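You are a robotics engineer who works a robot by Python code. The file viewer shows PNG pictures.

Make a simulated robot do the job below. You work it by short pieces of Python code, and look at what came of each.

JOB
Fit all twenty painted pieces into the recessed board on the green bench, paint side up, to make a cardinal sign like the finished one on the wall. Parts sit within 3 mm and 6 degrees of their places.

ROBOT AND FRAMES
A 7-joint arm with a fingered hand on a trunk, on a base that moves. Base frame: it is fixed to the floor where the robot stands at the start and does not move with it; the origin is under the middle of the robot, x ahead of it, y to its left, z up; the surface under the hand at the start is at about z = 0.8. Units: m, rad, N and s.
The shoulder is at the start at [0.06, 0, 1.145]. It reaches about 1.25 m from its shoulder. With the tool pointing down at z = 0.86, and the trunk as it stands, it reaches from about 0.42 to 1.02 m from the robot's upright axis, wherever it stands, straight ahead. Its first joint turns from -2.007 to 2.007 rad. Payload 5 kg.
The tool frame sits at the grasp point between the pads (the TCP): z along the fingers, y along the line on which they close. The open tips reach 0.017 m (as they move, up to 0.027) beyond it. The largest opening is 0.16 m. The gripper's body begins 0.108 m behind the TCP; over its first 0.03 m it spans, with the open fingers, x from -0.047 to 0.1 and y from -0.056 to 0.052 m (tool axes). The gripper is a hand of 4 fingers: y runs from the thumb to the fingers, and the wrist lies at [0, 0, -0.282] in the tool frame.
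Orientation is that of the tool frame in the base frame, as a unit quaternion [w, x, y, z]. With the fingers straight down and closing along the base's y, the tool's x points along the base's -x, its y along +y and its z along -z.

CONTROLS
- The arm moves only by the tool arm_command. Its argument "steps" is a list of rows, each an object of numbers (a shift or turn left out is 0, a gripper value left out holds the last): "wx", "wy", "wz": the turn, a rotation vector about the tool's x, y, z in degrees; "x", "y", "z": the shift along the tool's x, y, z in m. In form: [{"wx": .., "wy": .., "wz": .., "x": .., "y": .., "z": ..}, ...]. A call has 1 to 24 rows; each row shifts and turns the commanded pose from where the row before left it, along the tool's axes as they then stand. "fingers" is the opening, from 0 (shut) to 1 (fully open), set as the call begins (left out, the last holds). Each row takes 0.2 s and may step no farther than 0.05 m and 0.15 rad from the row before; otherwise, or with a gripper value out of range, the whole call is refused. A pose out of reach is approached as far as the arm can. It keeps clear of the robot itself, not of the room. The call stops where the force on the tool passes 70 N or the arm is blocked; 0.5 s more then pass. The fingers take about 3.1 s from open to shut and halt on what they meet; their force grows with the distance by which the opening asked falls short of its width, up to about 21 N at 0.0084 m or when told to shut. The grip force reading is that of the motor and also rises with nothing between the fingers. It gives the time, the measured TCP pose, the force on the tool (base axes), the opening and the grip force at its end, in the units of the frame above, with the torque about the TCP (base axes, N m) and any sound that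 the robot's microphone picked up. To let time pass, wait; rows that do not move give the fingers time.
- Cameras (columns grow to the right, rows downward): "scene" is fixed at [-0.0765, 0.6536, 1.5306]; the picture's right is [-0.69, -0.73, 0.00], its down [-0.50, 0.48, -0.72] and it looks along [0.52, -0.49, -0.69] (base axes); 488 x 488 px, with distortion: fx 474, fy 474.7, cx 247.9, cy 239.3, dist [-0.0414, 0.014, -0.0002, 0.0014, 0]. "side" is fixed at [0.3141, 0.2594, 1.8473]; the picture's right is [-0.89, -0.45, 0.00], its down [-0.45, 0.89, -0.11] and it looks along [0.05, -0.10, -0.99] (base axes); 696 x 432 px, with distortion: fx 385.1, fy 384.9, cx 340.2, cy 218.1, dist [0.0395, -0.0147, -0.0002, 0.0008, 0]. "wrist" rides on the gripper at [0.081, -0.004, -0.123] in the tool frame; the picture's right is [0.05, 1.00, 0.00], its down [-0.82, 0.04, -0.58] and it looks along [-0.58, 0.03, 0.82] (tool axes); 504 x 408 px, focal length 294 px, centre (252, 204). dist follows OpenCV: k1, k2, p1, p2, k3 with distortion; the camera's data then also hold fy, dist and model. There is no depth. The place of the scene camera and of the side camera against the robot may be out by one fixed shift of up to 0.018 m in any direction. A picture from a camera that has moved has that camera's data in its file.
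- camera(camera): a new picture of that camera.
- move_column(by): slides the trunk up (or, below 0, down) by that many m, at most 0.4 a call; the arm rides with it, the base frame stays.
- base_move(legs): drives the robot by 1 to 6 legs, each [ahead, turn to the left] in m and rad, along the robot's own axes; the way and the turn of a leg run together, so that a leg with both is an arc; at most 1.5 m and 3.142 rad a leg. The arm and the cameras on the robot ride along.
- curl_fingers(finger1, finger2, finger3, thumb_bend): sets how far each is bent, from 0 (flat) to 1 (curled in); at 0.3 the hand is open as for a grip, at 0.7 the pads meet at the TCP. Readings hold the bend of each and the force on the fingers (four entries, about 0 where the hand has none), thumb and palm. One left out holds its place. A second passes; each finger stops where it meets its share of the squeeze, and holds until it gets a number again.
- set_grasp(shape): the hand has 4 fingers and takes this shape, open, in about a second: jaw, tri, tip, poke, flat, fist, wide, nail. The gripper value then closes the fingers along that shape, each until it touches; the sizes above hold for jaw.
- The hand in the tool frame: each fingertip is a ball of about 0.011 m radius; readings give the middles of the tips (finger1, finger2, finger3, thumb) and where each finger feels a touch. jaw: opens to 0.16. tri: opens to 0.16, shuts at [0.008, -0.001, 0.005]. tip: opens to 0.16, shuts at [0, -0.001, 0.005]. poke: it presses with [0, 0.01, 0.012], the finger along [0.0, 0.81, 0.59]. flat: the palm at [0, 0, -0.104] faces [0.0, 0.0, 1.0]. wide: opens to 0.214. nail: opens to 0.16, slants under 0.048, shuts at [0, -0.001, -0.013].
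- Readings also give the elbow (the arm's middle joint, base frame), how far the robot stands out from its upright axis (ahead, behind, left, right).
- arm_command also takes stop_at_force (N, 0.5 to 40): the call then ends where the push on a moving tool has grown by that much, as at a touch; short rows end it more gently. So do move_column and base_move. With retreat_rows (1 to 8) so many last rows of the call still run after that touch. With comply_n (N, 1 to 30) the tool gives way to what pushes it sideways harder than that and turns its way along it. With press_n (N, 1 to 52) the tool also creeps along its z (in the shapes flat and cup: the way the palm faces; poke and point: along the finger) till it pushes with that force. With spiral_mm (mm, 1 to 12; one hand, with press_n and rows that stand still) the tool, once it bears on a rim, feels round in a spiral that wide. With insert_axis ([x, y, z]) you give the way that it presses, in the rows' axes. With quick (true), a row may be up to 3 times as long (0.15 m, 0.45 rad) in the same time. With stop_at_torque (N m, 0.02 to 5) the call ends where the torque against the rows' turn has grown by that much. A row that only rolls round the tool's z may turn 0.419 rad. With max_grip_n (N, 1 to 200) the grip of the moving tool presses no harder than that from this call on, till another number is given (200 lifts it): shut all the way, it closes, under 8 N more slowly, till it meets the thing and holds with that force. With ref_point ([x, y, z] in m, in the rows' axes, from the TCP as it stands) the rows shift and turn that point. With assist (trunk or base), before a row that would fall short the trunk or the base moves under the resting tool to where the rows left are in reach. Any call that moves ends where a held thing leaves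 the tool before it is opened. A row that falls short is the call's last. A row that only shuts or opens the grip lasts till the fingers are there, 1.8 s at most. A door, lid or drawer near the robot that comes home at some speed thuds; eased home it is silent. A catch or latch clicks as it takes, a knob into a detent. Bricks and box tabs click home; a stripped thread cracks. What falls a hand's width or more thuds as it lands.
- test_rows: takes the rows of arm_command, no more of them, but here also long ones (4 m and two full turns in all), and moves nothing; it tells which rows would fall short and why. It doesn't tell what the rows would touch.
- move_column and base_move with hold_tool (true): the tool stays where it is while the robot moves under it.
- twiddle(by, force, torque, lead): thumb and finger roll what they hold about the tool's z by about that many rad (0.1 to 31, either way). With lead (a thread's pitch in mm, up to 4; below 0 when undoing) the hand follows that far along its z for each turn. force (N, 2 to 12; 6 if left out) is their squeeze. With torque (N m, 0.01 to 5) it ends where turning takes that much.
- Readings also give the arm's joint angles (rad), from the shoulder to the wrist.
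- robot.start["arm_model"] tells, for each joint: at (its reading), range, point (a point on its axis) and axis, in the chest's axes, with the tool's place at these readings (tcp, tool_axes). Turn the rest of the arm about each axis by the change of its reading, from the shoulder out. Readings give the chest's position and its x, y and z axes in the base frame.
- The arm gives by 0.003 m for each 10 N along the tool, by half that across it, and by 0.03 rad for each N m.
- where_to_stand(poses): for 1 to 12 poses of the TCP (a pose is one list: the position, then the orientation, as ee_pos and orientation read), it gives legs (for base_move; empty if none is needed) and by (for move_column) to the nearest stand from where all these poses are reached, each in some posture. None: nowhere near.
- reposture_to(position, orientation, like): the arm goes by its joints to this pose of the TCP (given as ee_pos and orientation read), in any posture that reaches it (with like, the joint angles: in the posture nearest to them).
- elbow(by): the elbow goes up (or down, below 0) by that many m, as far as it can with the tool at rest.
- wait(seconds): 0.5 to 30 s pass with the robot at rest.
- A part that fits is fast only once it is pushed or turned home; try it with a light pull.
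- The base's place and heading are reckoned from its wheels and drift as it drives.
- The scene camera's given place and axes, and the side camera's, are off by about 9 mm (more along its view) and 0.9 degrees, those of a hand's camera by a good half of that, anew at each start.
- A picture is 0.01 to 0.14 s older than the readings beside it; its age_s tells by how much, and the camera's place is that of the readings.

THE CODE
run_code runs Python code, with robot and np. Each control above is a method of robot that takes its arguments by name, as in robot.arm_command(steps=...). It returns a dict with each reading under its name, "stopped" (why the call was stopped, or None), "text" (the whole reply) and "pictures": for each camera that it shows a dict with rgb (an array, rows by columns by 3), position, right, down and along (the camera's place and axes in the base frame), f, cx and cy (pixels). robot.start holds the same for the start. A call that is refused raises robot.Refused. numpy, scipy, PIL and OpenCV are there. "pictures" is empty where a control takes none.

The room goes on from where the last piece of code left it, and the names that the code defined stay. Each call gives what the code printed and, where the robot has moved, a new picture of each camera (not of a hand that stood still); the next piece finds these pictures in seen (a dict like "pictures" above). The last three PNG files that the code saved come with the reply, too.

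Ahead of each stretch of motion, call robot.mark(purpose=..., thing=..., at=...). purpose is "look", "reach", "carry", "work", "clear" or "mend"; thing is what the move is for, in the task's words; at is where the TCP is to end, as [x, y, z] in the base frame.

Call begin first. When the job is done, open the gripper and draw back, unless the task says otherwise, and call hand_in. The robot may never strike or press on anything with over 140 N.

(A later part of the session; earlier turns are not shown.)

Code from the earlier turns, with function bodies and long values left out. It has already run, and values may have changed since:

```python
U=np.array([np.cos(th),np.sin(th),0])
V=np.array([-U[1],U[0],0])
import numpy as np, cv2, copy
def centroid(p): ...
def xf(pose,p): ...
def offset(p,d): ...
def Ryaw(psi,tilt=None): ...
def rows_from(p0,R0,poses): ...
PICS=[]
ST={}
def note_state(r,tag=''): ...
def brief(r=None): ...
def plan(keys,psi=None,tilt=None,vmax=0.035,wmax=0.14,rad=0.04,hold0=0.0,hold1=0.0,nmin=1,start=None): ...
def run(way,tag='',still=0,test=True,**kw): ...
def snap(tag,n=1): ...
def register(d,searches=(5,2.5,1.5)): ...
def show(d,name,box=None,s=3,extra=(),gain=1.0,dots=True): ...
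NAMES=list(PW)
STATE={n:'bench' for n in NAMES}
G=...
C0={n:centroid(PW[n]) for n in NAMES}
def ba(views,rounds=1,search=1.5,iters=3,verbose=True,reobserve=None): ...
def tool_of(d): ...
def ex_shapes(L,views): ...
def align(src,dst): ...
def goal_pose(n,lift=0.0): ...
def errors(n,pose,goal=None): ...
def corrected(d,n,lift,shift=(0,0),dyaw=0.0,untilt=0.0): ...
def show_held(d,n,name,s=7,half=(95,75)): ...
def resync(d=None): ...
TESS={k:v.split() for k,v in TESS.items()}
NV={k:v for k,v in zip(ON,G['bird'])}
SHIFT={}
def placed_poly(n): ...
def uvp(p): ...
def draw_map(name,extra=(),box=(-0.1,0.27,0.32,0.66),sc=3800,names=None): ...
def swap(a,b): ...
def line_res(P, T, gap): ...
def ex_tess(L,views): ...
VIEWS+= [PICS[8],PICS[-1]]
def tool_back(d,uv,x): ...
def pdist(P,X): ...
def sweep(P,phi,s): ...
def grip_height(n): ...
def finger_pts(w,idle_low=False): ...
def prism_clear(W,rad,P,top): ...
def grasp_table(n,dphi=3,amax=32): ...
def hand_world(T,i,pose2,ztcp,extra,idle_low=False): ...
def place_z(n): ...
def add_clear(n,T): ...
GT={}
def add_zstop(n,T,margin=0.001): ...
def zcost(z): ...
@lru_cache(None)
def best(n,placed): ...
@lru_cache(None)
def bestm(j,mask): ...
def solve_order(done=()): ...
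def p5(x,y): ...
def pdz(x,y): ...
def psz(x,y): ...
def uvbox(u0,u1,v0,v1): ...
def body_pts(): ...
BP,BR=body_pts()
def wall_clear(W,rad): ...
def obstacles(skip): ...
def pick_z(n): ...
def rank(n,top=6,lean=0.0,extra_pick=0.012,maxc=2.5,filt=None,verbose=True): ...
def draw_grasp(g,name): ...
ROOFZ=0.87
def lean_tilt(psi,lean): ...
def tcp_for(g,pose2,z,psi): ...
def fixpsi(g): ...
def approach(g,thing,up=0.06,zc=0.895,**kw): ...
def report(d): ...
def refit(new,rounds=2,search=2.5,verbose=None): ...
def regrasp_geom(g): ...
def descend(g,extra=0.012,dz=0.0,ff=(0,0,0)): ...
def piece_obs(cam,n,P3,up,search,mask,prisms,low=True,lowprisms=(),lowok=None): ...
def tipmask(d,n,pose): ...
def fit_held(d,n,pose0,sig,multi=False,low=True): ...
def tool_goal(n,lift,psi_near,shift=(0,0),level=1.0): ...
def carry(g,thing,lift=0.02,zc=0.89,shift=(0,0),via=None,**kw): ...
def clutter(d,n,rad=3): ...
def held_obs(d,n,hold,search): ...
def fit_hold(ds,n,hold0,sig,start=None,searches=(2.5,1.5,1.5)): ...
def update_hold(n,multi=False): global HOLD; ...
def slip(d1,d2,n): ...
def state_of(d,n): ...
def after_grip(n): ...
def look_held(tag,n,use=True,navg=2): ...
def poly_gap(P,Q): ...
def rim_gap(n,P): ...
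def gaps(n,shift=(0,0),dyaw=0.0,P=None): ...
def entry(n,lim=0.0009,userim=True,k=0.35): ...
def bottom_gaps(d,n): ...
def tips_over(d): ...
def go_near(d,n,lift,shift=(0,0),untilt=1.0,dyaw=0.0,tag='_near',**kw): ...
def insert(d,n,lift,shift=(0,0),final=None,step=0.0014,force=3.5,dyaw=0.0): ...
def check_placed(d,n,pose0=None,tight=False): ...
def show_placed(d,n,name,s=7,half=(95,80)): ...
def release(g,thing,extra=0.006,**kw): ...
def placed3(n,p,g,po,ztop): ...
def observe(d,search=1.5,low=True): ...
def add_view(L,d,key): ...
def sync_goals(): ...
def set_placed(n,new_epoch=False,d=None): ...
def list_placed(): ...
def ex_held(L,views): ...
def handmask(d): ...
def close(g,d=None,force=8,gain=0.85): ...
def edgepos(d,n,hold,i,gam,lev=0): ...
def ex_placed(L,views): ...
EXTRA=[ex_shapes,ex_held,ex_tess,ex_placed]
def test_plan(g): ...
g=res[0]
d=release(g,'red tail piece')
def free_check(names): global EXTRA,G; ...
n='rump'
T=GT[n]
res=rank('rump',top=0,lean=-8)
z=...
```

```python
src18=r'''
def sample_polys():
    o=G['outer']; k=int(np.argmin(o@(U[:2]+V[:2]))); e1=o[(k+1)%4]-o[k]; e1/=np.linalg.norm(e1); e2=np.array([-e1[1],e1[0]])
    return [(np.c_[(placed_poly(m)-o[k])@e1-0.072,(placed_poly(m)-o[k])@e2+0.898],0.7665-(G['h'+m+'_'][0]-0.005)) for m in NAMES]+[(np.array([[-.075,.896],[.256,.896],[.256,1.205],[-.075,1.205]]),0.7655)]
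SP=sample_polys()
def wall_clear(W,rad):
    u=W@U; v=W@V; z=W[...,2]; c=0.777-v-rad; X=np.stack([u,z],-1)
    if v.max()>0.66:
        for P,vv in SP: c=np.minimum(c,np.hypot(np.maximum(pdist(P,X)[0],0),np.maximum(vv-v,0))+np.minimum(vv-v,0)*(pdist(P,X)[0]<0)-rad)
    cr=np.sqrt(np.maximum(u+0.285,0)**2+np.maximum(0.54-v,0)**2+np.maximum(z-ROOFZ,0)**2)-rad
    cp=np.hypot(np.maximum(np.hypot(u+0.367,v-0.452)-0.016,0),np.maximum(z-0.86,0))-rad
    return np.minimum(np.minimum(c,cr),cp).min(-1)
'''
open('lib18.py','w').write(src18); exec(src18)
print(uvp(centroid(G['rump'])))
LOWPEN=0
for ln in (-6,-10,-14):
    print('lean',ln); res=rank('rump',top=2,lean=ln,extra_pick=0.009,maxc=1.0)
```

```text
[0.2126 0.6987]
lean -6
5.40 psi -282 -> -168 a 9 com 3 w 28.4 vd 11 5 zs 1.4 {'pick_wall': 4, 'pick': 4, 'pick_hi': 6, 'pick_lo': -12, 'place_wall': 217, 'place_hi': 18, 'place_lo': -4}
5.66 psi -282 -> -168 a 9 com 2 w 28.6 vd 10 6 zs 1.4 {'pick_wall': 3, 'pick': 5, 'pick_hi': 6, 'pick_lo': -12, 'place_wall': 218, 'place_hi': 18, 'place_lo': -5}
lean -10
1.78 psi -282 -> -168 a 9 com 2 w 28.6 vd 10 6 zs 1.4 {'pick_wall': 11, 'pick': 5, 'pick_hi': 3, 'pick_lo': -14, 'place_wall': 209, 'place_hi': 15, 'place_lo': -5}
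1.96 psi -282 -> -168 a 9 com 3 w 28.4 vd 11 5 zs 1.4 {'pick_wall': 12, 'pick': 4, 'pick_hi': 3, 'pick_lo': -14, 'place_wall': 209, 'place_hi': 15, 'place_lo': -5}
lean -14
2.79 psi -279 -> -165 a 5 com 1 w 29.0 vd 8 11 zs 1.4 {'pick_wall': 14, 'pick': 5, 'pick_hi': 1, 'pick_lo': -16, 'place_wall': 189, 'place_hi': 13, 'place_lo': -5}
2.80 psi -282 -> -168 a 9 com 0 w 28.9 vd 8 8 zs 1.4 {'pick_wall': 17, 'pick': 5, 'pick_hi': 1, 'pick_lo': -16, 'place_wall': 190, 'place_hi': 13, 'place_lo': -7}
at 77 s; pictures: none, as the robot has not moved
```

```python
import inspect
import types
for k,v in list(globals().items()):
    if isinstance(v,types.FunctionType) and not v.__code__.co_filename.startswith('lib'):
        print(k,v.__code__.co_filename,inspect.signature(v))
LOWPEN=0
res=rank('rump',lean=-10,extra_pick=0.009,maxc=1.0); draw_grasp(res[0],'a.png'); test_plan(res[0])
```

```text
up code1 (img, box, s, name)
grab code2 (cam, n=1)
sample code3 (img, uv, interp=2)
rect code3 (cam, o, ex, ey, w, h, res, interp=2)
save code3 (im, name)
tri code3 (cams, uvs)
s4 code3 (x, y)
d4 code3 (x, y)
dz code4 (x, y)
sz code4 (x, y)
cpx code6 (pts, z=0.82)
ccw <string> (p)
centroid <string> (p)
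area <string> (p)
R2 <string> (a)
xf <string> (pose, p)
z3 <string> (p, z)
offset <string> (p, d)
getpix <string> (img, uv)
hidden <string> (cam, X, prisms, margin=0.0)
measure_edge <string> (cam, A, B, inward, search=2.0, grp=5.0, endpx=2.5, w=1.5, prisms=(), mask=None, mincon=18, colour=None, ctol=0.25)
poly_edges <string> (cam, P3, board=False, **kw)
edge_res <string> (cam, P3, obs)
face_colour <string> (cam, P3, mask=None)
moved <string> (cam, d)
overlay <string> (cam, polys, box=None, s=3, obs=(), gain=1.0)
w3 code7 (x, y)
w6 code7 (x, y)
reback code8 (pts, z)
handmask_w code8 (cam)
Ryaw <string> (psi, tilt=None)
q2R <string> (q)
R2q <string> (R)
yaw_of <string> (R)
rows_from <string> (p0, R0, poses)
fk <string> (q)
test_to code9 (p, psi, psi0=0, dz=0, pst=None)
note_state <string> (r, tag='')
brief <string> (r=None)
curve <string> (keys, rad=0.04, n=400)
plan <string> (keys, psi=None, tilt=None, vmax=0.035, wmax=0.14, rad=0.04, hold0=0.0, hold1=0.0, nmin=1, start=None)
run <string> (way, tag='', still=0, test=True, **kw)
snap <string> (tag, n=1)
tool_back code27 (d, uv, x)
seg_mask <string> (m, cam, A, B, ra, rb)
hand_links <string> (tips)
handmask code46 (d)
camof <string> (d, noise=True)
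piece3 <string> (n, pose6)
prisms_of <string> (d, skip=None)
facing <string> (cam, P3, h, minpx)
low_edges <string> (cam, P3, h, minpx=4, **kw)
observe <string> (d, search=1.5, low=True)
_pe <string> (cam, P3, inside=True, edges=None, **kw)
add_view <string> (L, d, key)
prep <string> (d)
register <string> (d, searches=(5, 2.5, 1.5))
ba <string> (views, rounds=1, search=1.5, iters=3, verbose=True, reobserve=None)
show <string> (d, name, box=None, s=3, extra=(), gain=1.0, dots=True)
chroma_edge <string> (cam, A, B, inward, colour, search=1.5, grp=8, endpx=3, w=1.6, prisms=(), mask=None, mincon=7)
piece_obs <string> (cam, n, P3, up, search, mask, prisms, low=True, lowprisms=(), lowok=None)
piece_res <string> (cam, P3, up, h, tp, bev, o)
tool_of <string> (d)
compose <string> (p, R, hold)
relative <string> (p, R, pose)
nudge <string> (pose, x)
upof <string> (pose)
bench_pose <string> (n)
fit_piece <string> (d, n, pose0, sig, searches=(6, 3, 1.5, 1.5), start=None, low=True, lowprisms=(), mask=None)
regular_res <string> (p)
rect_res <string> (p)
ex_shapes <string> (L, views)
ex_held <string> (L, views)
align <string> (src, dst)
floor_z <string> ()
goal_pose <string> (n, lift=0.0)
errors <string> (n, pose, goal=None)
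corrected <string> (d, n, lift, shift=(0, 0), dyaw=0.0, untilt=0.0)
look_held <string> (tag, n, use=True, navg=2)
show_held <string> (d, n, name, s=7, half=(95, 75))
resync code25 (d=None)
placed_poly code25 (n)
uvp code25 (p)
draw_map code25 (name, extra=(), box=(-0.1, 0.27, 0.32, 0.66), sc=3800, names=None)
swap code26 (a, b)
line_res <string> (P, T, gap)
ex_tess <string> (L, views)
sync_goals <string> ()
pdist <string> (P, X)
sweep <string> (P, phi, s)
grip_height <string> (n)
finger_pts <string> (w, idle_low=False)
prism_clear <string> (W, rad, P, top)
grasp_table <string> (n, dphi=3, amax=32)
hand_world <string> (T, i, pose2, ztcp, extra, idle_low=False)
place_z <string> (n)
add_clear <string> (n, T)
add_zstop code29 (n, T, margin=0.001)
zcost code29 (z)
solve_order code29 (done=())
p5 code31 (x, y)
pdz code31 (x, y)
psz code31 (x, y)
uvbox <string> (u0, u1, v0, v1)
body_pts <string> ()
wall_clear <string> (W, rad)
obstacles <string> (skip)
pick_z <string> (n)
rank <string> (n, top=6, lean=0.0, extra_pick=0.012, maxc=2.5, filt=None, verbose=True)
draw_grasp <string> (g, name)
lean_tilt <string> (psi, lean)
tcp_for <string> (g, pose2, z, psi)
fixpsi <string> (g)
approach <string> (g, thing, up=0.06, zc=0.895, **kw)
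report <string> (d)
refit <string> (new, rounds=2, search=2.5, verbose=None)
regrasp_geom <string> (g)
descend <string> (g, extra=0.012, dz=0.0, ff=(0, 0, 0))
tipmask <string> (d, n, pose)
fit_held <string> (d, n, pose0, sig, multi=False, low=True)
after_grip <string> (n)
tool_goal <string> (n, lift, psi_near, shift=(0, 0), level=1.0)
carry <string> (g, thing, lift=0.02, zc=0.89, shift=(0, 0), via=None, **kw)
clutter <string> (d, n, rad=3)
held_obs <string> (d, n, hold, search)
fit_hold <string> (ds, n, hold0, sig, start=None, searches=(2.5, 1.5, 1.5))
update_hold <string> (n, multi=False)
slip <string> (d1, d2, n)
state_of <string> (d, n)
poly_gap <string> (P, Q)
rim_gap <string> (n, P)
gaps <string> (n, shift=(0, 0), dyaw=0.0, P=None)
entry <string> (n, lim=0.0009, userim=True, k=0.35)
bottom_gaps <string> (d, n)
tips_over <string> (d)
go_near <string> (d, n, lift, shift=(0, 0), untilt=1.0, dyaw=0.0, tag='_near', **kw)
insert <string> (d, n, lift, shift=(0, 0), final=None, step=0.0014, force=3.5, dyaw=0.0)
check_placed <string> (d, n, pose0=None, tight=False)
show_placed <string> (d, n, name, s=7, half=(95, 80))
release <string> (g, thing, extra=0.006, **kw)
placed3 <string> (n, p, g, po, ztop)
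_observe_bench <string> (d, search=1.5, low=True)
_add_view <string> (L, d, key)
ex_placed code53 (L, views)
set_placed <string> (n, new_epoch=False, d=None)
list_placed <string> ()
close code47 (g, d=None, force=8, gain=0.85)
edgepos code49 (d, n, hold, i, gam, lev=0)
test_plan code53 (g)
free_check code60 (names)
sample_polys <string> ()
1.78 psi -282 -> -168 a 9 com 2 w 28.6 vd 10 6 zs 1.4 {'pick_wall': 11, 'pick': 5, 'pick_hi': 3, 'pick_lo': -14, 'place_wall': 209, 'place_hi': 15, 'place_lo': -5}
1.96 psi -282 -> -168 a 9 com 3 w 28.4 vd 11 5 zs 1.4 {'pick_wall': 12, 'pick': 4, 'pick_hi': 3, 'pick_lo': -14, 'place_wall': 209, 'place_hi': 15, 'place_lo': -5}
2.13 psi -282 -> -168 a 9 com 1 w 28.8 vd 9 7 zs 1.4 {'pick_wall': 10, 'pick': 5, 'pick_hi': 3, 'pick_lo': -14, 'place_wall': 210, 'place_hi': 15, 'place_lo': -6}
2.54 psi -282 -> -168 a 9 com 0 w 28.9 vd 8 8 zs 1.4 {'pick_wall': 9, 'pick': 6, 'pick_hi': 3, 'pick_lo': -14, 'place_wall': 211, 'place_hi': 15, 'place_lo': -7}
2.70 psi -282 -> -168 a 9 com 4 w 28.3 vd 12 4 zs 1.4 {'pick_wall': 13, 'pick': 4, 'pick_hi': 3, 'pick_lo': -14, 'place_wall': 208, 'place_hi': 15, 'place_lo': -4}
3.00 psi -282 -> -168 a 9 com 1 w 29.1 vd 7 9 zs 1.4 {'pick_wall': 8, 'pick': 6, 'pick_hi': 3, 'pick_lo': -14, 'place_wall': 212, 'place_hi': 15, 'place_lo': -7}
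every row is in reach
at 77 s; pictures: scene, wrist, side, a.png
```

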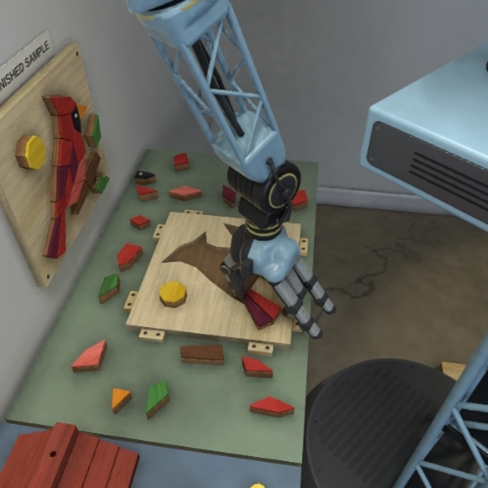

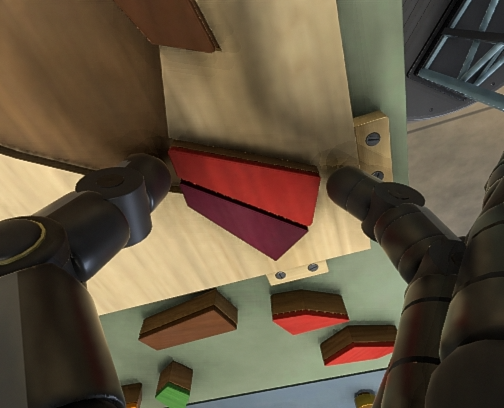

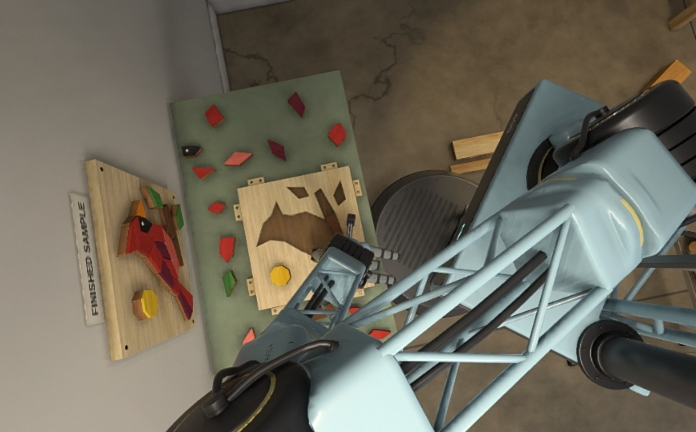

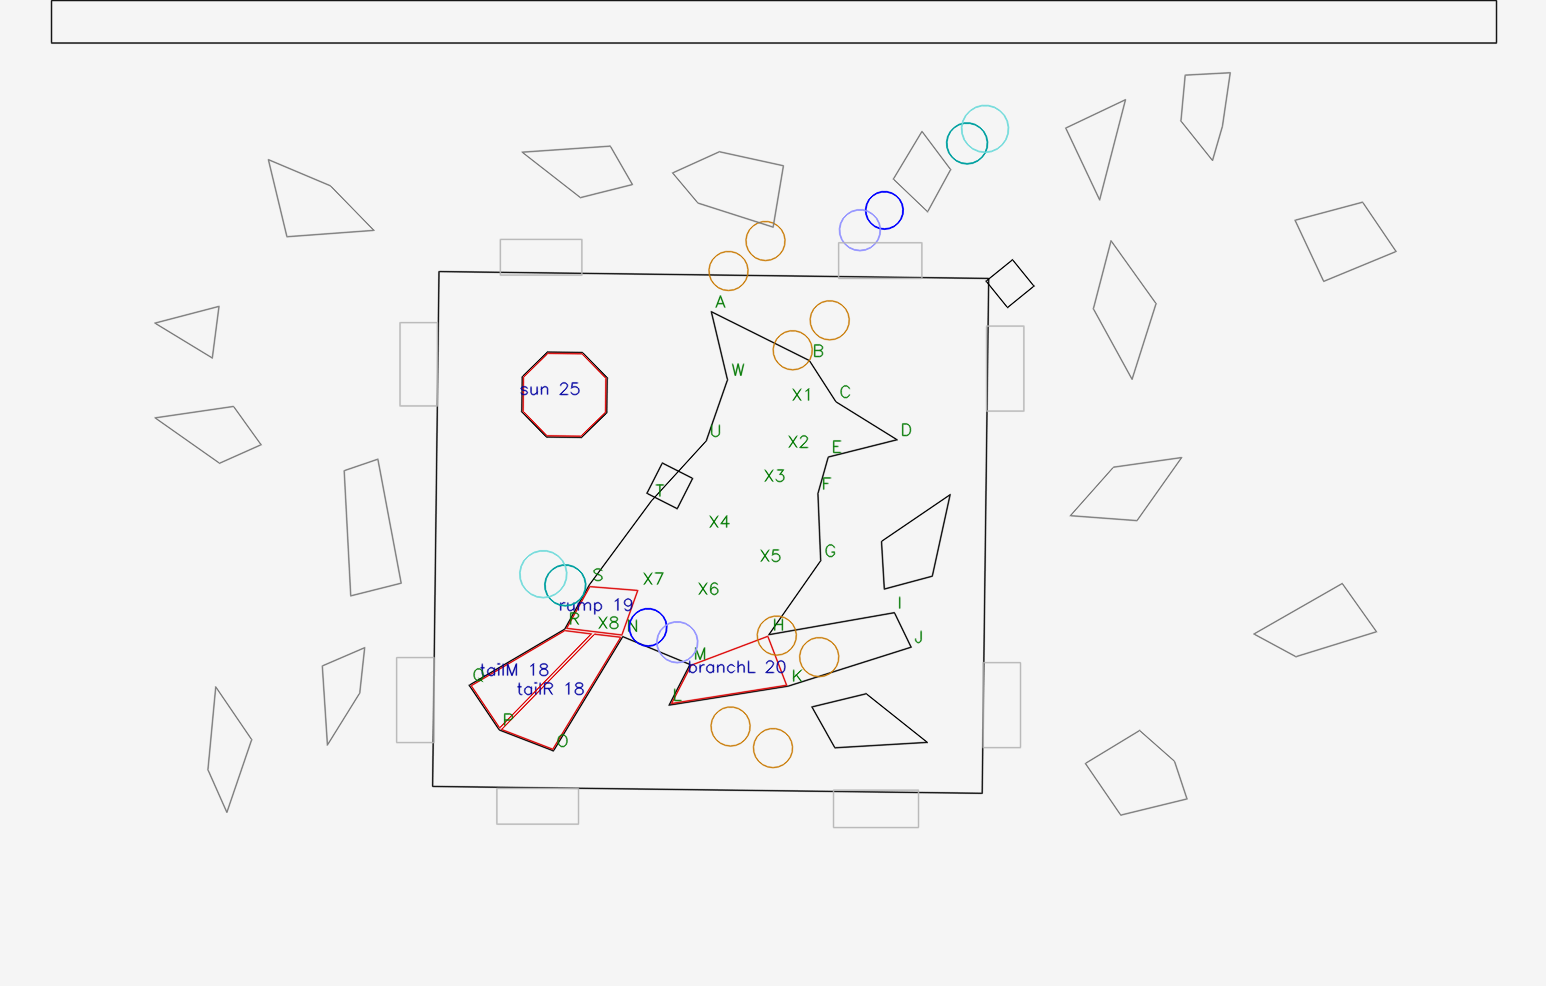

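```python
src='''
def path_clear(way,w,n=None,low=False,verbose=True,skip=()):
    out=[]; obs=[o for o in obstacles(n) if o[0] not in skip]; P=[(ST['cp'],ST['psi'],ST['tilt'])]+list(way)
    for j in range(1,len(P)):
        for f in (0.5,1.0):
            p=P[j-1][0]*(1-f)+P[j][0]*f; R=Ryaw(P[j-1][1]*(1-f)+P[j][1]*f,np.array(P[j-1][2])*(1-f)+np.array(P[j][2])*f)
            pts,rad=finger_pts(w,low); W=pts@R.T+p; B=BP@R.T+p
            c=[(prism_clear(W,rad,Q,tp).min(),m) for m,Q,tp in obs]
            out.append((j,wall_clear(W,rad),wall_clear(B,BR),*min(c)))
    if verbose:
        a=min(out,key=lambda o:o[1]); b=min(out,key=lambda o:o[2]); c=min(out[2:] or out,key=lambda o:o[3])
        print('   path of %d rows, opening %.0f: fingers-wall %.0f (row %d), body-wall %.0f (row %d), things %.1f (%s, row %d)'%(len(way),w*1000,a[1]*1000,a[0],b[2]*1000,b[0],c[3]*1000,c[4],c[0]))
    return out
def approach_way(g,up=0.06,zc=0.895,off=(0,0,0)):
    n=g['n']; p=tcp_for(g,np.r_[C0[n],0],pick_z(n),g['psi0']); cp=ST['cp']
    back=-Ryaw(g['psi0'],lean_tilt(g['psi0'],g['lean']))[:,2]; pre=p+back*up+np.array(off)
    keys=([[cp[0],cp[1],max(zc,cp[2]+0.001)]] if cp[2]<zc-0.01 else [])+[[pre[0],pre[1],max(zc,pre[2])+0.004],pre]
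    return p,plan(keys,psi=g['psi0'],tilt=lean_tilt(g['psi0'],g['lean']),vmax=0.035,hold0=0.035 if cp[2]<zc-0.01 else 0,rad=0.03)
def approach(g,thing,up=0.06,zc=0.895,off=(0,0,0),**kw):
    n=g['n']; p,way=approach_way(g,up,zc,off)
    robot.mark(purpose='reach',thing=thing,at=[float(v) for v in p])
    r=run(way,n+' pre',**kw); brief()
    d=snap(n+'_pre',2); register(d,(6,3,1.5)); report(d); return d
'''
open('lib19.py','w').write(src); exec(src)
g=res[0]; n=g['n']
for off in (0,0.01,0.02):
    p,way=approach_way(g,off=-off*V); path_clear(way,0.0786,n)
for ln in (-10,-12):
  g2=dict(g,lean=ln)
  for up_ in (0,.01,.02,.03,.04,.05,.06):
    p=tcp_for(g2,np.r_[C0[n],0],pick_z(n),g['psi0']); R=Ryaw(g['psi0'],lean_tilt(g['psi0'],ln)); q=p-R[:,2]*up_
    o=[]
    for w in (0.0376,0.0786):
        pts,rad=finger_pts(w); o.append(round(wall_clear(pts@R.T+q,rad)*1000))
    print(ln,up_,o,round(wall_clear(BP@R.T+q,BR)*1000))
```

```text
path of 14 rows, opening 79: fingers-wall 31 (row 14), body-wall 19 (row 13), things 24.4 (tailR, row 2)
   path of 13 rows, opening 79: fingers-wall 40 (row 13), body-wall 27 (row 12), things 26.4 (tailR, row 2)
   path of 13 rows, opening 79: fingers-wall 48 (row 13), body-wall 36 (row 12), things 25.5 (tailR, row 2)
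-10 0 [26, 25] 11
-10 0.01 [24, 24] 18
-10 0.02 [25, 24] 20
-10 0.03 [27, 26] 20
-10 0.04 [28, 27] 21
-10 0.05 [30, 29] 20
-10 0.06 [32, 31] 20
-12 0 [28, 27] 15
-12 0.01 [27, 26] 22
-12 0.02 [28, 27] 24
-12 0.03 [30, 28] 25
-12 0.04 [32, 30] 27
-12 0.05 [34, 32] 27
-12 0.06 [36, 34] 28
at 77 s; pictures: none, as the robot has not moved
```

```python
d=approach(g,'small red rump piece'); L=refit([d],rounds=2,search=3); show(d,'a.png'); list_placed()
```

```text
t 80.2 p [0.6714, 0.2605, 0.8837] yaw 77.9 err mm [-1.2 -0.3  0.8] deg [ 0.03 -0.   -0.14] F [0.0, 0.5, 0.6] w 0.0786 ff [0.0, 0.0, 0.0, 0.1, 0.0, 0.0] tips [0.0001 0.0499 0.0063] [ 0.0001 -0.0526  0.0043] q7 1.199  
rump_pre view 85 0.63 dn [ 1.2 -0.4  0.6 -0.5 -0.4  0.8] | vis-cmd [-2.3 -1.1  0.7] [ 0.15 -0.01 -0.21]
he [ 0.0005  0.0037  0.0036  0.0029  0.0031 -0.0004] [0.0002 0.0002 0.0002 0.0006 0.0007 0.0007]
zt [0.8009] zb [0.8175] dep [0.0061] tp [0.0046] bias [0.0884]
rump_pre [ 0.7 -0.3  0.6  0.1  0.9  0.4] 102 0.34
gaps [0.0007] [0.0001] worst shape [(0.8, 'wingM'), (0.9, 'tailM'), (0.9, 'wingD'), (1.0, 'branchL')]
   branchL [-0.73  0.4 ] -0.51 {'rim': -0.0}
   tailR [-0.56 -0.03] -0.25 {'rim': 0.2, 'tailM': 1.8}
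   tailM [0.05 0.5 ] 0.13 {'rim': 0.2, 'tailR': 1.8}
   sun [-0.1   0.16] -0.08 {'rim': 0.6}
at 80 s; pictures: scene, wrist, side, a.png
```

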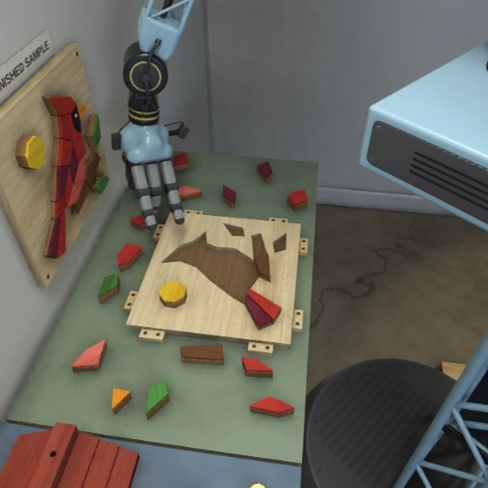

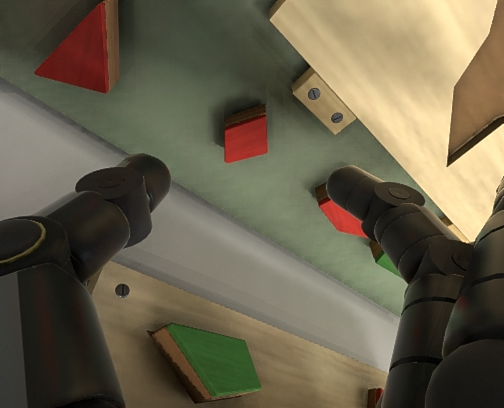

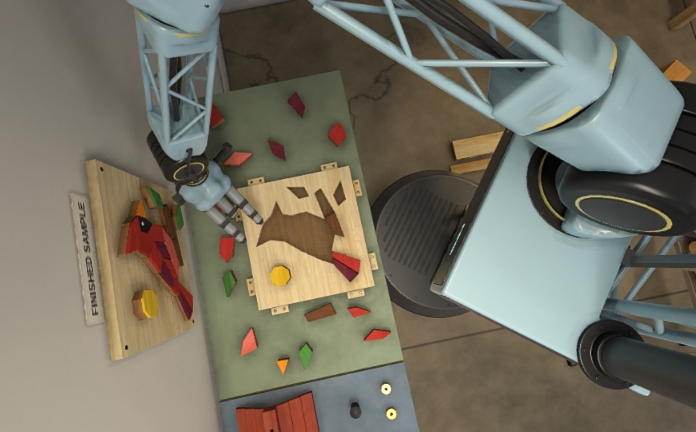

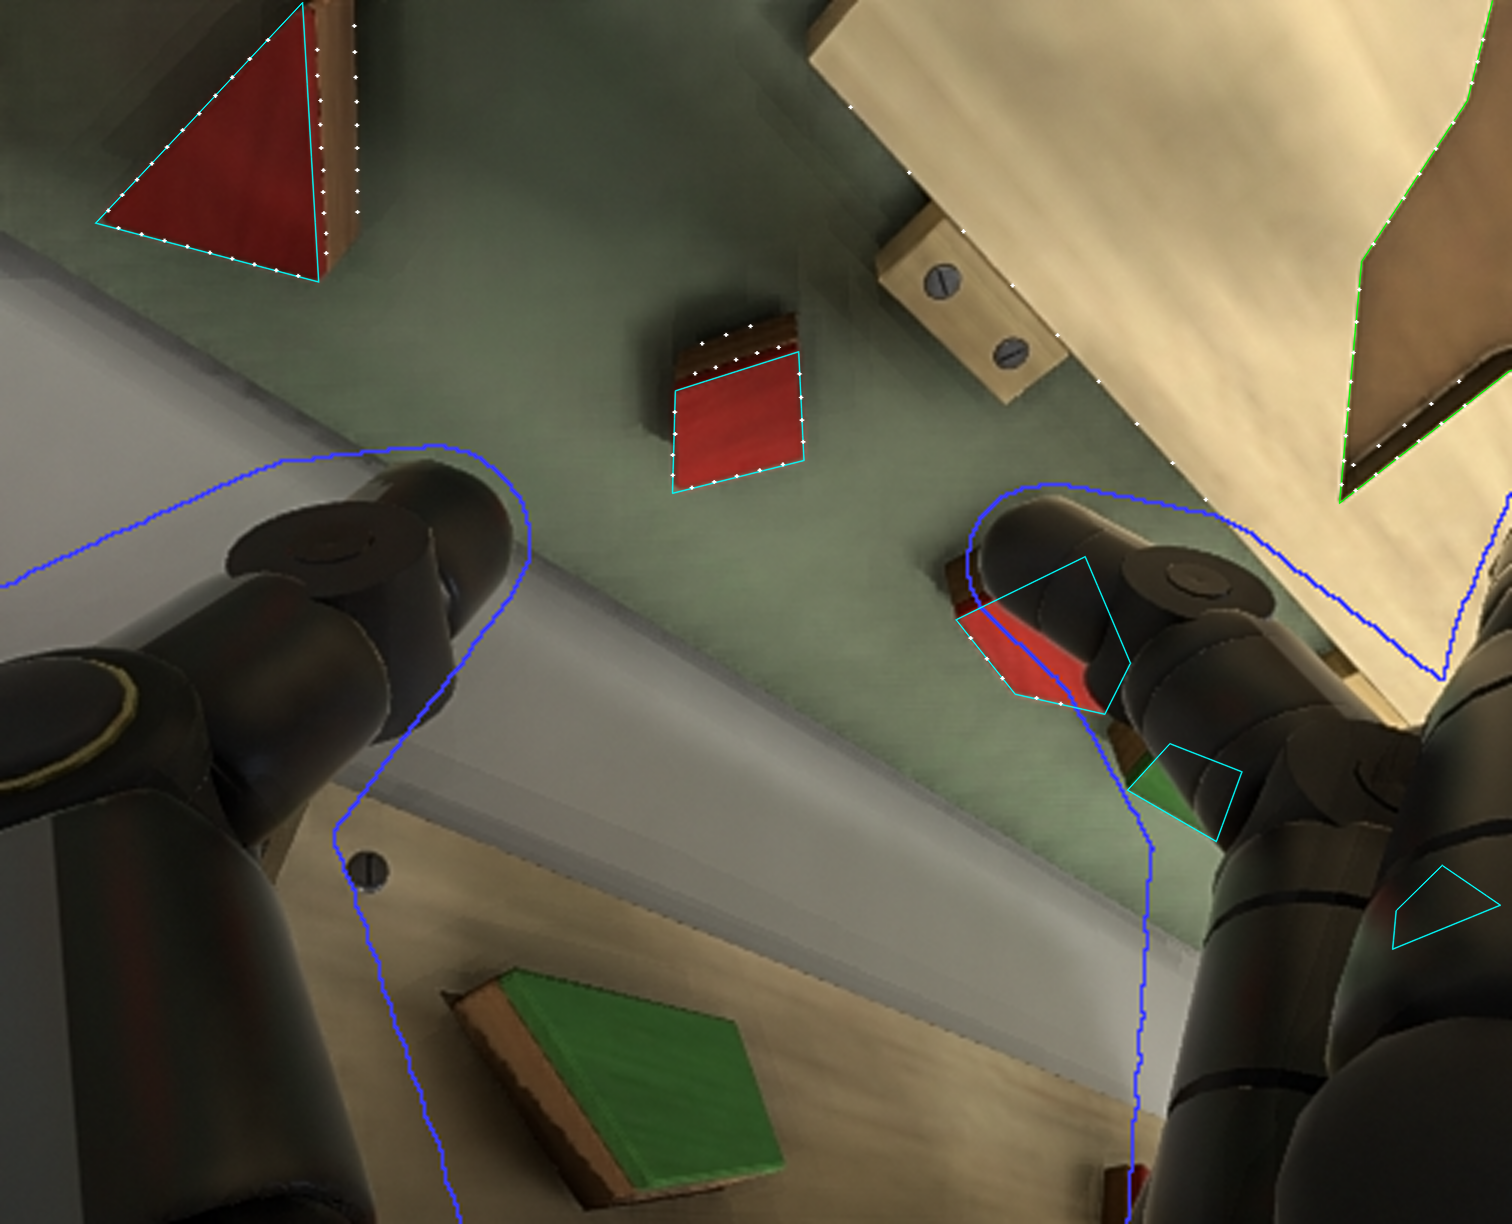

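```python
d=descend(g,extra=0.010,ff=(0.0012,0.0006,-0.0010)); L=refit([d],rounds=1); show(d,'a.png',(100,60,420,300),4,gain=1.5)
```

```text
pinch: w 28.6 angle 9 com 2.1
t 82.3 p [0.6775, 0.2698, 0.8243] yaw 78.0 err mm [-0.1 -1.4  1.6] deg [ 0.11 -0.1   0.01] F [0.4, 0.2, 0.5] w 0.0382 ff [0.0, 0.0, 0.0, 0.0, 0.0, 0.1] tips [-0.0007  0.0291  0.0065] [-0.0004 -0.0334  0.0054] q7 1.218  
rump_low view 56 0.62 dn [ 0.9  0.9 -0.8  1.   2.2  3.1] | vis-cmd [-1.5 -2.4  1.6] [ 0.05  0.14 -0.1 ]
   off the wanted grasp (tool axes) mm [ 1.7 -0.1 -0.9]
he [ 0.0005  0.0037  0.0035  0.003   0.0032 -0.0001] [0.0002 0.0002 0.0002 0.0006 0.0007 0.0007]
zt [0.8009] zb [0.8174] dep [0.006] tp [0.0046] bias [0.0864]
rump_low [ 0.5  0.6 -0.8  0.2  2.9  3.6] 74 0.64
gaps [0.0007] [0.0001] worst shape [(0.9, 'wingM'), (1.0, 'bird'), (1.0, 'tailM'), (1.4, 'crest')]
at 82 s; pictures: scene, wrist, side, a.png
```

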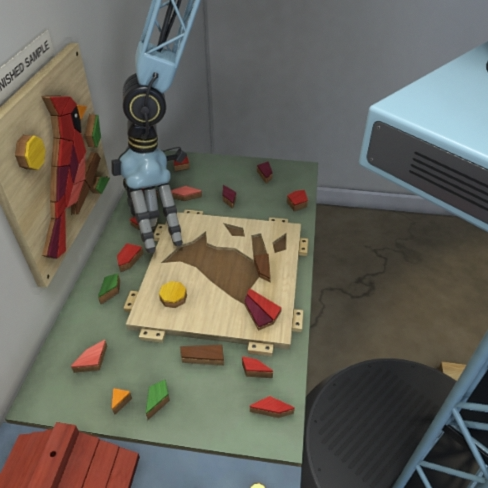

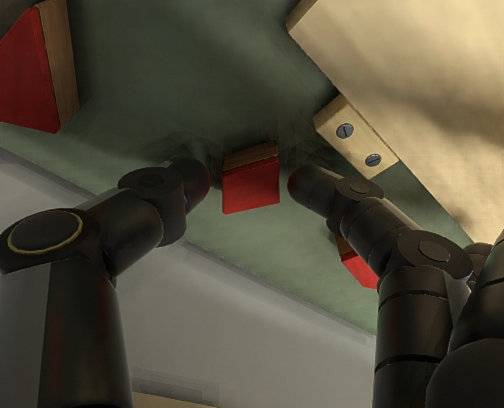

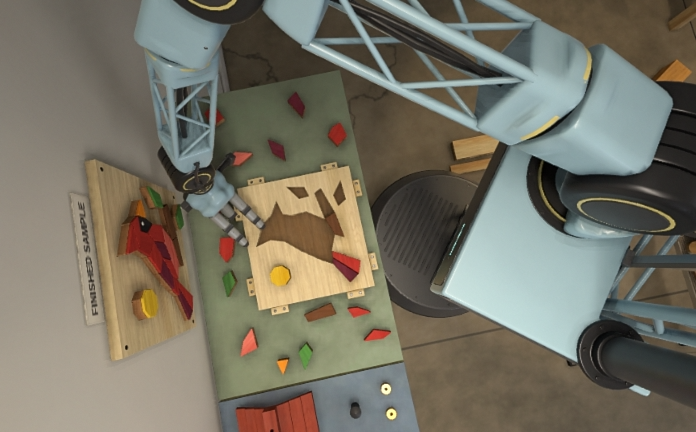

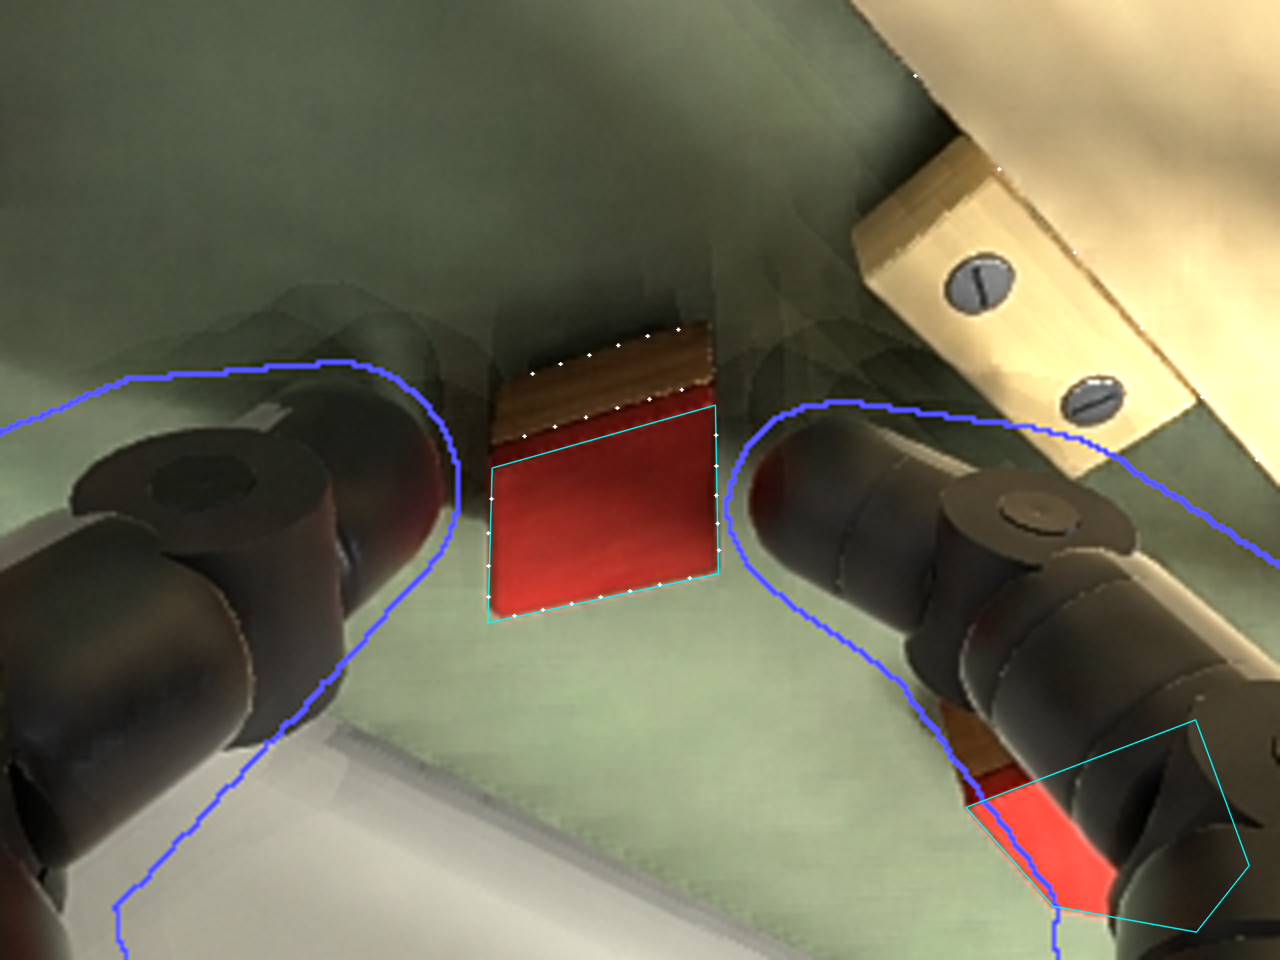

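```python
src='''
def close(g,d=None,force=8,gain=0.85,flat=False):
    n=g['n']; d=PICS[-1] if d is None else d; regrasp_geom(g); p=tcp_for(g,np.r_[C0[n],0],pick_z(n)+g.get('dz',0),g['psi0']); pv,R=tool_of(d); e=p-pv
    et=R.T@e; print('   correction (tool axes)',np.round(et*1000,1)); way=[]
    if np.linalg.norm(e)>0.0005: way=[(ST['cp']+gain*e,ST['psi'],ST['tilt'])]
    if np.linalg.norm(e)>0.0028 or abs(et[1])>0.0016:
        r=run(way,n+' trim'); brief(); way=[]
    rows=rows_from(ST['cp'],ST['cR'],[(p_,Ryaw(a,t)) for p_,a,t in way])+[dict(x=0.0)]
    r=robot.arm_command(steps=rows,fingers=0.0,max_grip_n=force)
    if way: ST['cp']=way[-1][0]
    note_state(r,n+' close'); brief(); print('   bend',r['bend'])
    if min(r['finger forces'][1],r['finger forces'][4])<2:
        r=robot.arm_command(steps=[dict(x=0.0)]*3); note_state(r,n+' close2'); brief()
    if flat:
        r=robot.curl_fingers(finger1=0.0,finger3=0.0); note_state(r,n+' flat'); brief(); print('   bend',r['bend'])
    return after_grip(n)
'''
open('lib20.py','w').write(src); exec(src)
d=close(g,flat=True); show_held(d,n,'a.png'); print(ST['r']['text'])
```

```text
pinch: w 28.7 angle 9 com 2.1
   correction (tool axes) [-1.8  0.1  1. ]
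t 83.2 p [0.6781, 0.2718, 0.8232] yaw 78.0 err mm [ 0.3 -1.   1.1] deg [ 0.11 -0.1   0.01] F [0.1, -0.1, 0.6] w 0.026 ff [0.1, 1.2, 0.1, 0.0, 1.3, 0.1] tips [0.0001 0.0238 0.0064] [-0.0003 -0.0254  0.0038] q7 1.22  
    touch [None, [-0.0011, 0.0149, 0.0075], None, [-0.0004, -0.014, 0.0052]]
   bend [0.02, 0.63, 0.02, 0.64]
t 84.3 p [0.6767, 0.2725, 0.8238] yaw 77.9 err mm [-1.1 -0.3  1.7] deg [ 0.01  0.57 -0.09] F [-1.4, 0.0, 3.2] w 0.0266 ff [3.4, 6.2, 0.0, 0.0, 6.3, 0.0] tips [0.0006 0.0232 0.0057] [-0.0003 -0.0251  0.0044] q7 1.208  
    touch [[0.0317, 0.1127, 0.0029], [-0.0008, 0.0152, 0.0061], None, [0.0001, -0.0142, 0.0042]]
t 85.2 p [0.6772, 0.272, 0.8223] yaw 77.9 err mm [-0.6 -0.8  0.2] deg [ 0.2  -0.02 -0.14] F [0.6, 0.9, 1.3] w 0.1362 ff [0.1, 6.5, 0.0, 0.0, 6.5, 0.1] tips [0.0006 0.0232 0.0057] [-0.0003 -0.0251  0.0044] q7 1.22  
    touch [None, [-0.0011, 0.0147, 0.0057], None, [0.0002, -0.0139, 0.0037]]
   bend [0.04, 0.64, 0.14, 0.63]
rump_grip view 31 0.35 dn [ 0.7 -0.6 -0.4  1.1 -0.4  1.7] | vis-cmd [-1.2 -1.7  0.9] [-0.01  0.09 -0.12]
   hold: n [20] med [0.37] shift [-0.4  0.1  0.7] turn [ 0.4 -0.8  0.8] sig [0.2 0.1 0.3] [0.5 0.4 0.3]
t: 85.2
ee_pos: [0.6772, 0.272, 0.8223]
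orientation: [0.069, -0.626, 0.775, 0.056]
ft_force: [0.6, 0.9, 1.3]
mean force: [0.11, 0.37, 1.54]
wrist_torque: [-0.03, 0.0, -0.02]
grip_width: 0.1362
gripper_force: 5.8
shape: fingers
bend: [0.04, 0.64, 0.14, 0.63]
finger forces: [0.1, 6.5, 0.0, 0.0, 6.5, 0.1]
fingertips: [[0.03, 0.1217, -0.0128], [0.0006, 0.0232, 0.0057], [-0.0301, 0.1116, -0.0041], [-0.0003, -0.0251, 0.0044]]
touch: [-, [-0.0011, 0.0147, 0.0057], -, [0.0002, -0.0139, 0.0037]]
joint angles: [-0.054, 1.243, 0.386, 1.677, 2.279, -0.267, 1.22]
elbow: [0.5432, 0.0443, 1.507]
trunk travel left (down, up): [-0.739, 0.251]
robot x, y, heading: [0.0001, 0.001, -0.005]
stands out: [0.757, 0.31, 0.35, 0.35]
chest position: [-0.0011, 0.0008, 1.3838]
chest axes: [[1.0, 0.0, -0.0001], [0.0, 1.0, -0.0002], [0.0001, 0.0002, 1.0]]
at 85 s; pictures: scene, wrist, side, a.png
```

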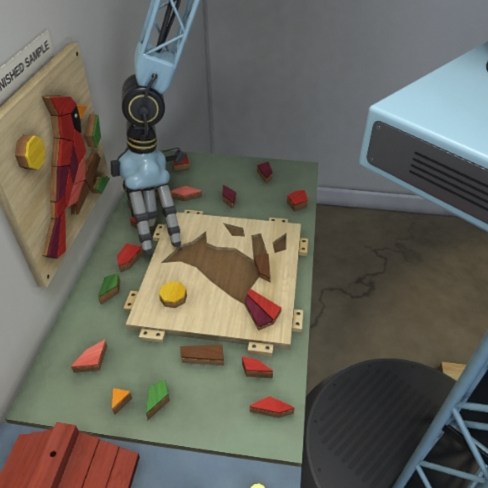

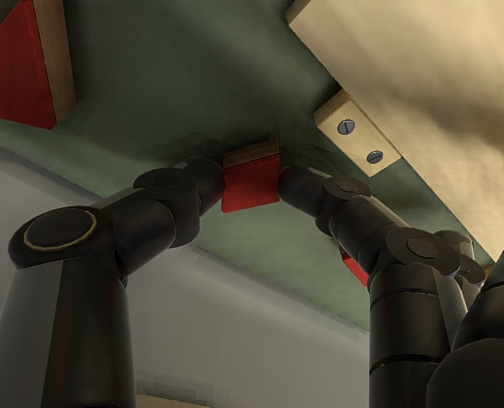

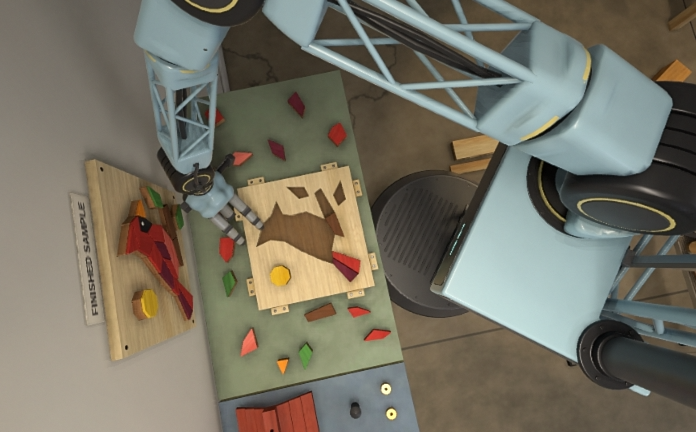

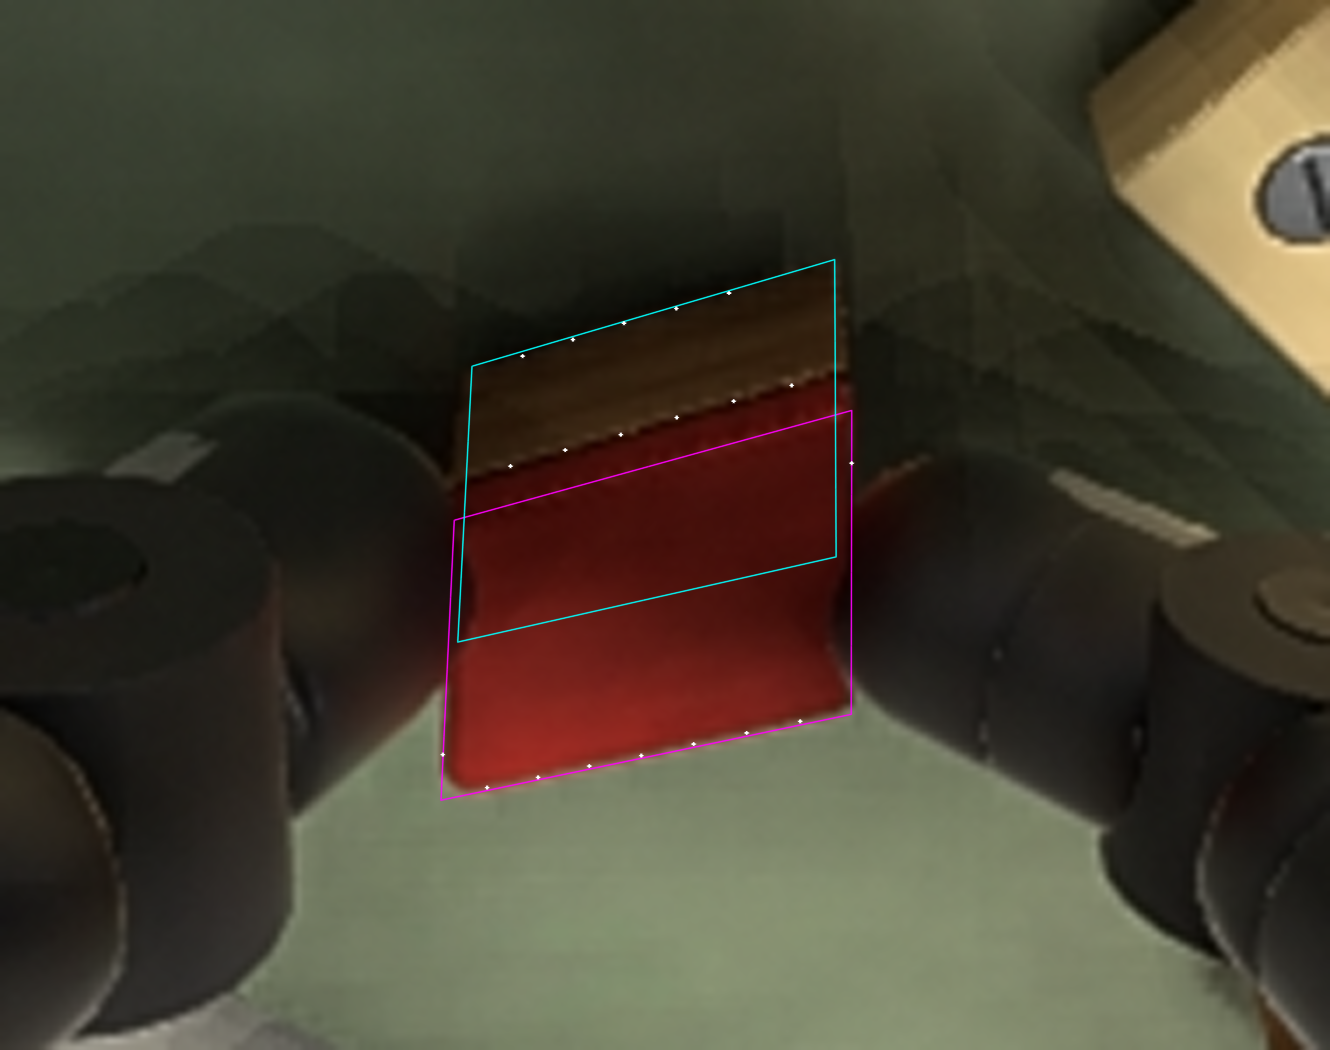

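```python
src='''
def carry_way(g,lift=0.02,zc=0.89,shift=(0,0),via=None,hold0=0.03,ff=(0,0,0)):
    n=g['n']; p,psi,tilt=tool_goal(n,lift,g['psi1'],shift); cp=ST['cp']; p=p+np.array(ff)
    back=-ST['cR'][:,2]; k0=cp+back*(zc-cp[2])/back[2]
    way=plan([k0]+(via or [])+[[p[0],p[1],max(zc,p[2]+0.02)],p+[0,0,0.004]],psi=psi,tilt=tilt,vmax=0.035,hold0=hold0,hold1=0.015,rad=0.025)
    return p,[(cp+back*0.004,ST['psi'],ST['tilt'])]+way+[(p+[0,0,0.001],psi,tilt),(p,psi,tilt)]
def carry(g,thing,lift=0.02,zc=0.89,shift=(0,0),via=None,hold0=0.03,ff=(0,0,0),minwall=0.008,**kw):
    n=g['n']; p,way=carry_way(g,lift,zc,shift,via,hold0,ff); o=path_clear(way,g['w'],n,low=ST['r']['shape']!='fingers')
    if min(min(a[1],a[2]) for a in o[2:])<minwall: raise RuntimeError('too near the wall')
    robot.mark(purpose='carry',thing=thing,at=[float(v) for v in p-[0,0,lift]])
    r=run(way,n+' carry',still=1,**kw); brief(); print('   bend',r['bend'])
    return look_held(n+'_hover',n)
'''
open('lib21.py','w').write(src); exec(src)
sh=entry(n); thing='small red rump piece'
d=carry(g,thing,lift=0.025,shift=sh); L=refit([d],rounds=1); update_hold(n); state_of(d,n); show_held(d,n,'a.png')
```

```text
entry shift [ 0.9 -0.5] {'rim': 1.3, 'tailM': 1.53, 'tailR': 2.44} at goal {'rim': 0.65, 'tailM': 1.04, 'tailR': 1.95}
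   path of 20 rows, opening 29: fingers-wall 19 (row 4), body-wall 10 (row 4), things 13.5 (board, row 2)
t 89.6 p [0.3635, 0.2583, 0.8597] yaw -167.4 err mm [ 0.5 -0.4  0.6] deg [ 0.03 -0.15 -0.19] F [0.9, 0.2, 0.4] w 0.1365 ff [0.0, 6.2, 0.1, 0.0, 6.4, 0.1] tips [0.0006 0.0232 0.0057] [-0.0003 -0.0251  0.0044] q7 0.278  
    touch [None, [-0.0017, 0.0153, 0.006], None, [-0.0004, -0.014, 0.0044]]
   bend [0.04, 0.64, 0.13, 0.63]
rump_hover view 109 0.41 dn [ 0.1 -0.2  0.1 -0.6  1.  -0.6] | vis-cmd [-1.  -0.4  0.8] [-0.01 -0.11 -0.12]
   last picture alone: n [17] med [0.29] shift [0.1  0.11 0.02] turn [ 0.  -0.2 -0.2]
   hold: n [20, 17] med [0.31, 0.32] shift [-0.4  0.2  0.8] turn [ 0.6 -1.   0.8] sig [0.2 0.1 0.3] [0.4 0.3 0.2]
   OFF mm [-0.09 -0.95] yaw -0.09 tilt [0.1 0.1] height 25.7 | view sig [0.07 0.08 0.06]
he [ 0.0005  0.0037  0.0035  0.003   0.0033 -0.0002] [0.0001 0.0002 0.0002 0.0006 0.0006 0.0007]
zt [0.8009] zb [0.8174] dep [0.0061] tp [0.0046] bias [0.079]
rump_hover [ 0.2 -0.2  0.1 -0.5  0.8 -0.8] 137 0.37
gaps [0.0007] [0.0001] worst shape [(0.9, 'wingM'), (1.0, 'bird'), (1.0, 'tailM'), (1.5, 'crest')]
   hold: n [20, 17] med [0.3, 0.32] shift [-0.4  0.2  0.7] turn [ 0.5 -1.   0.8] sig [0.2 0.1 0.3] [0.4 0.3 0.2]
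   OFF mm [-0.06 -0.97] yaw -0.08 tilt [0.1 0.1] height 25.9 | view sig [0.07 0.08 0.06]
at 90 s; pictures: scene, wrist, side, a.png
```

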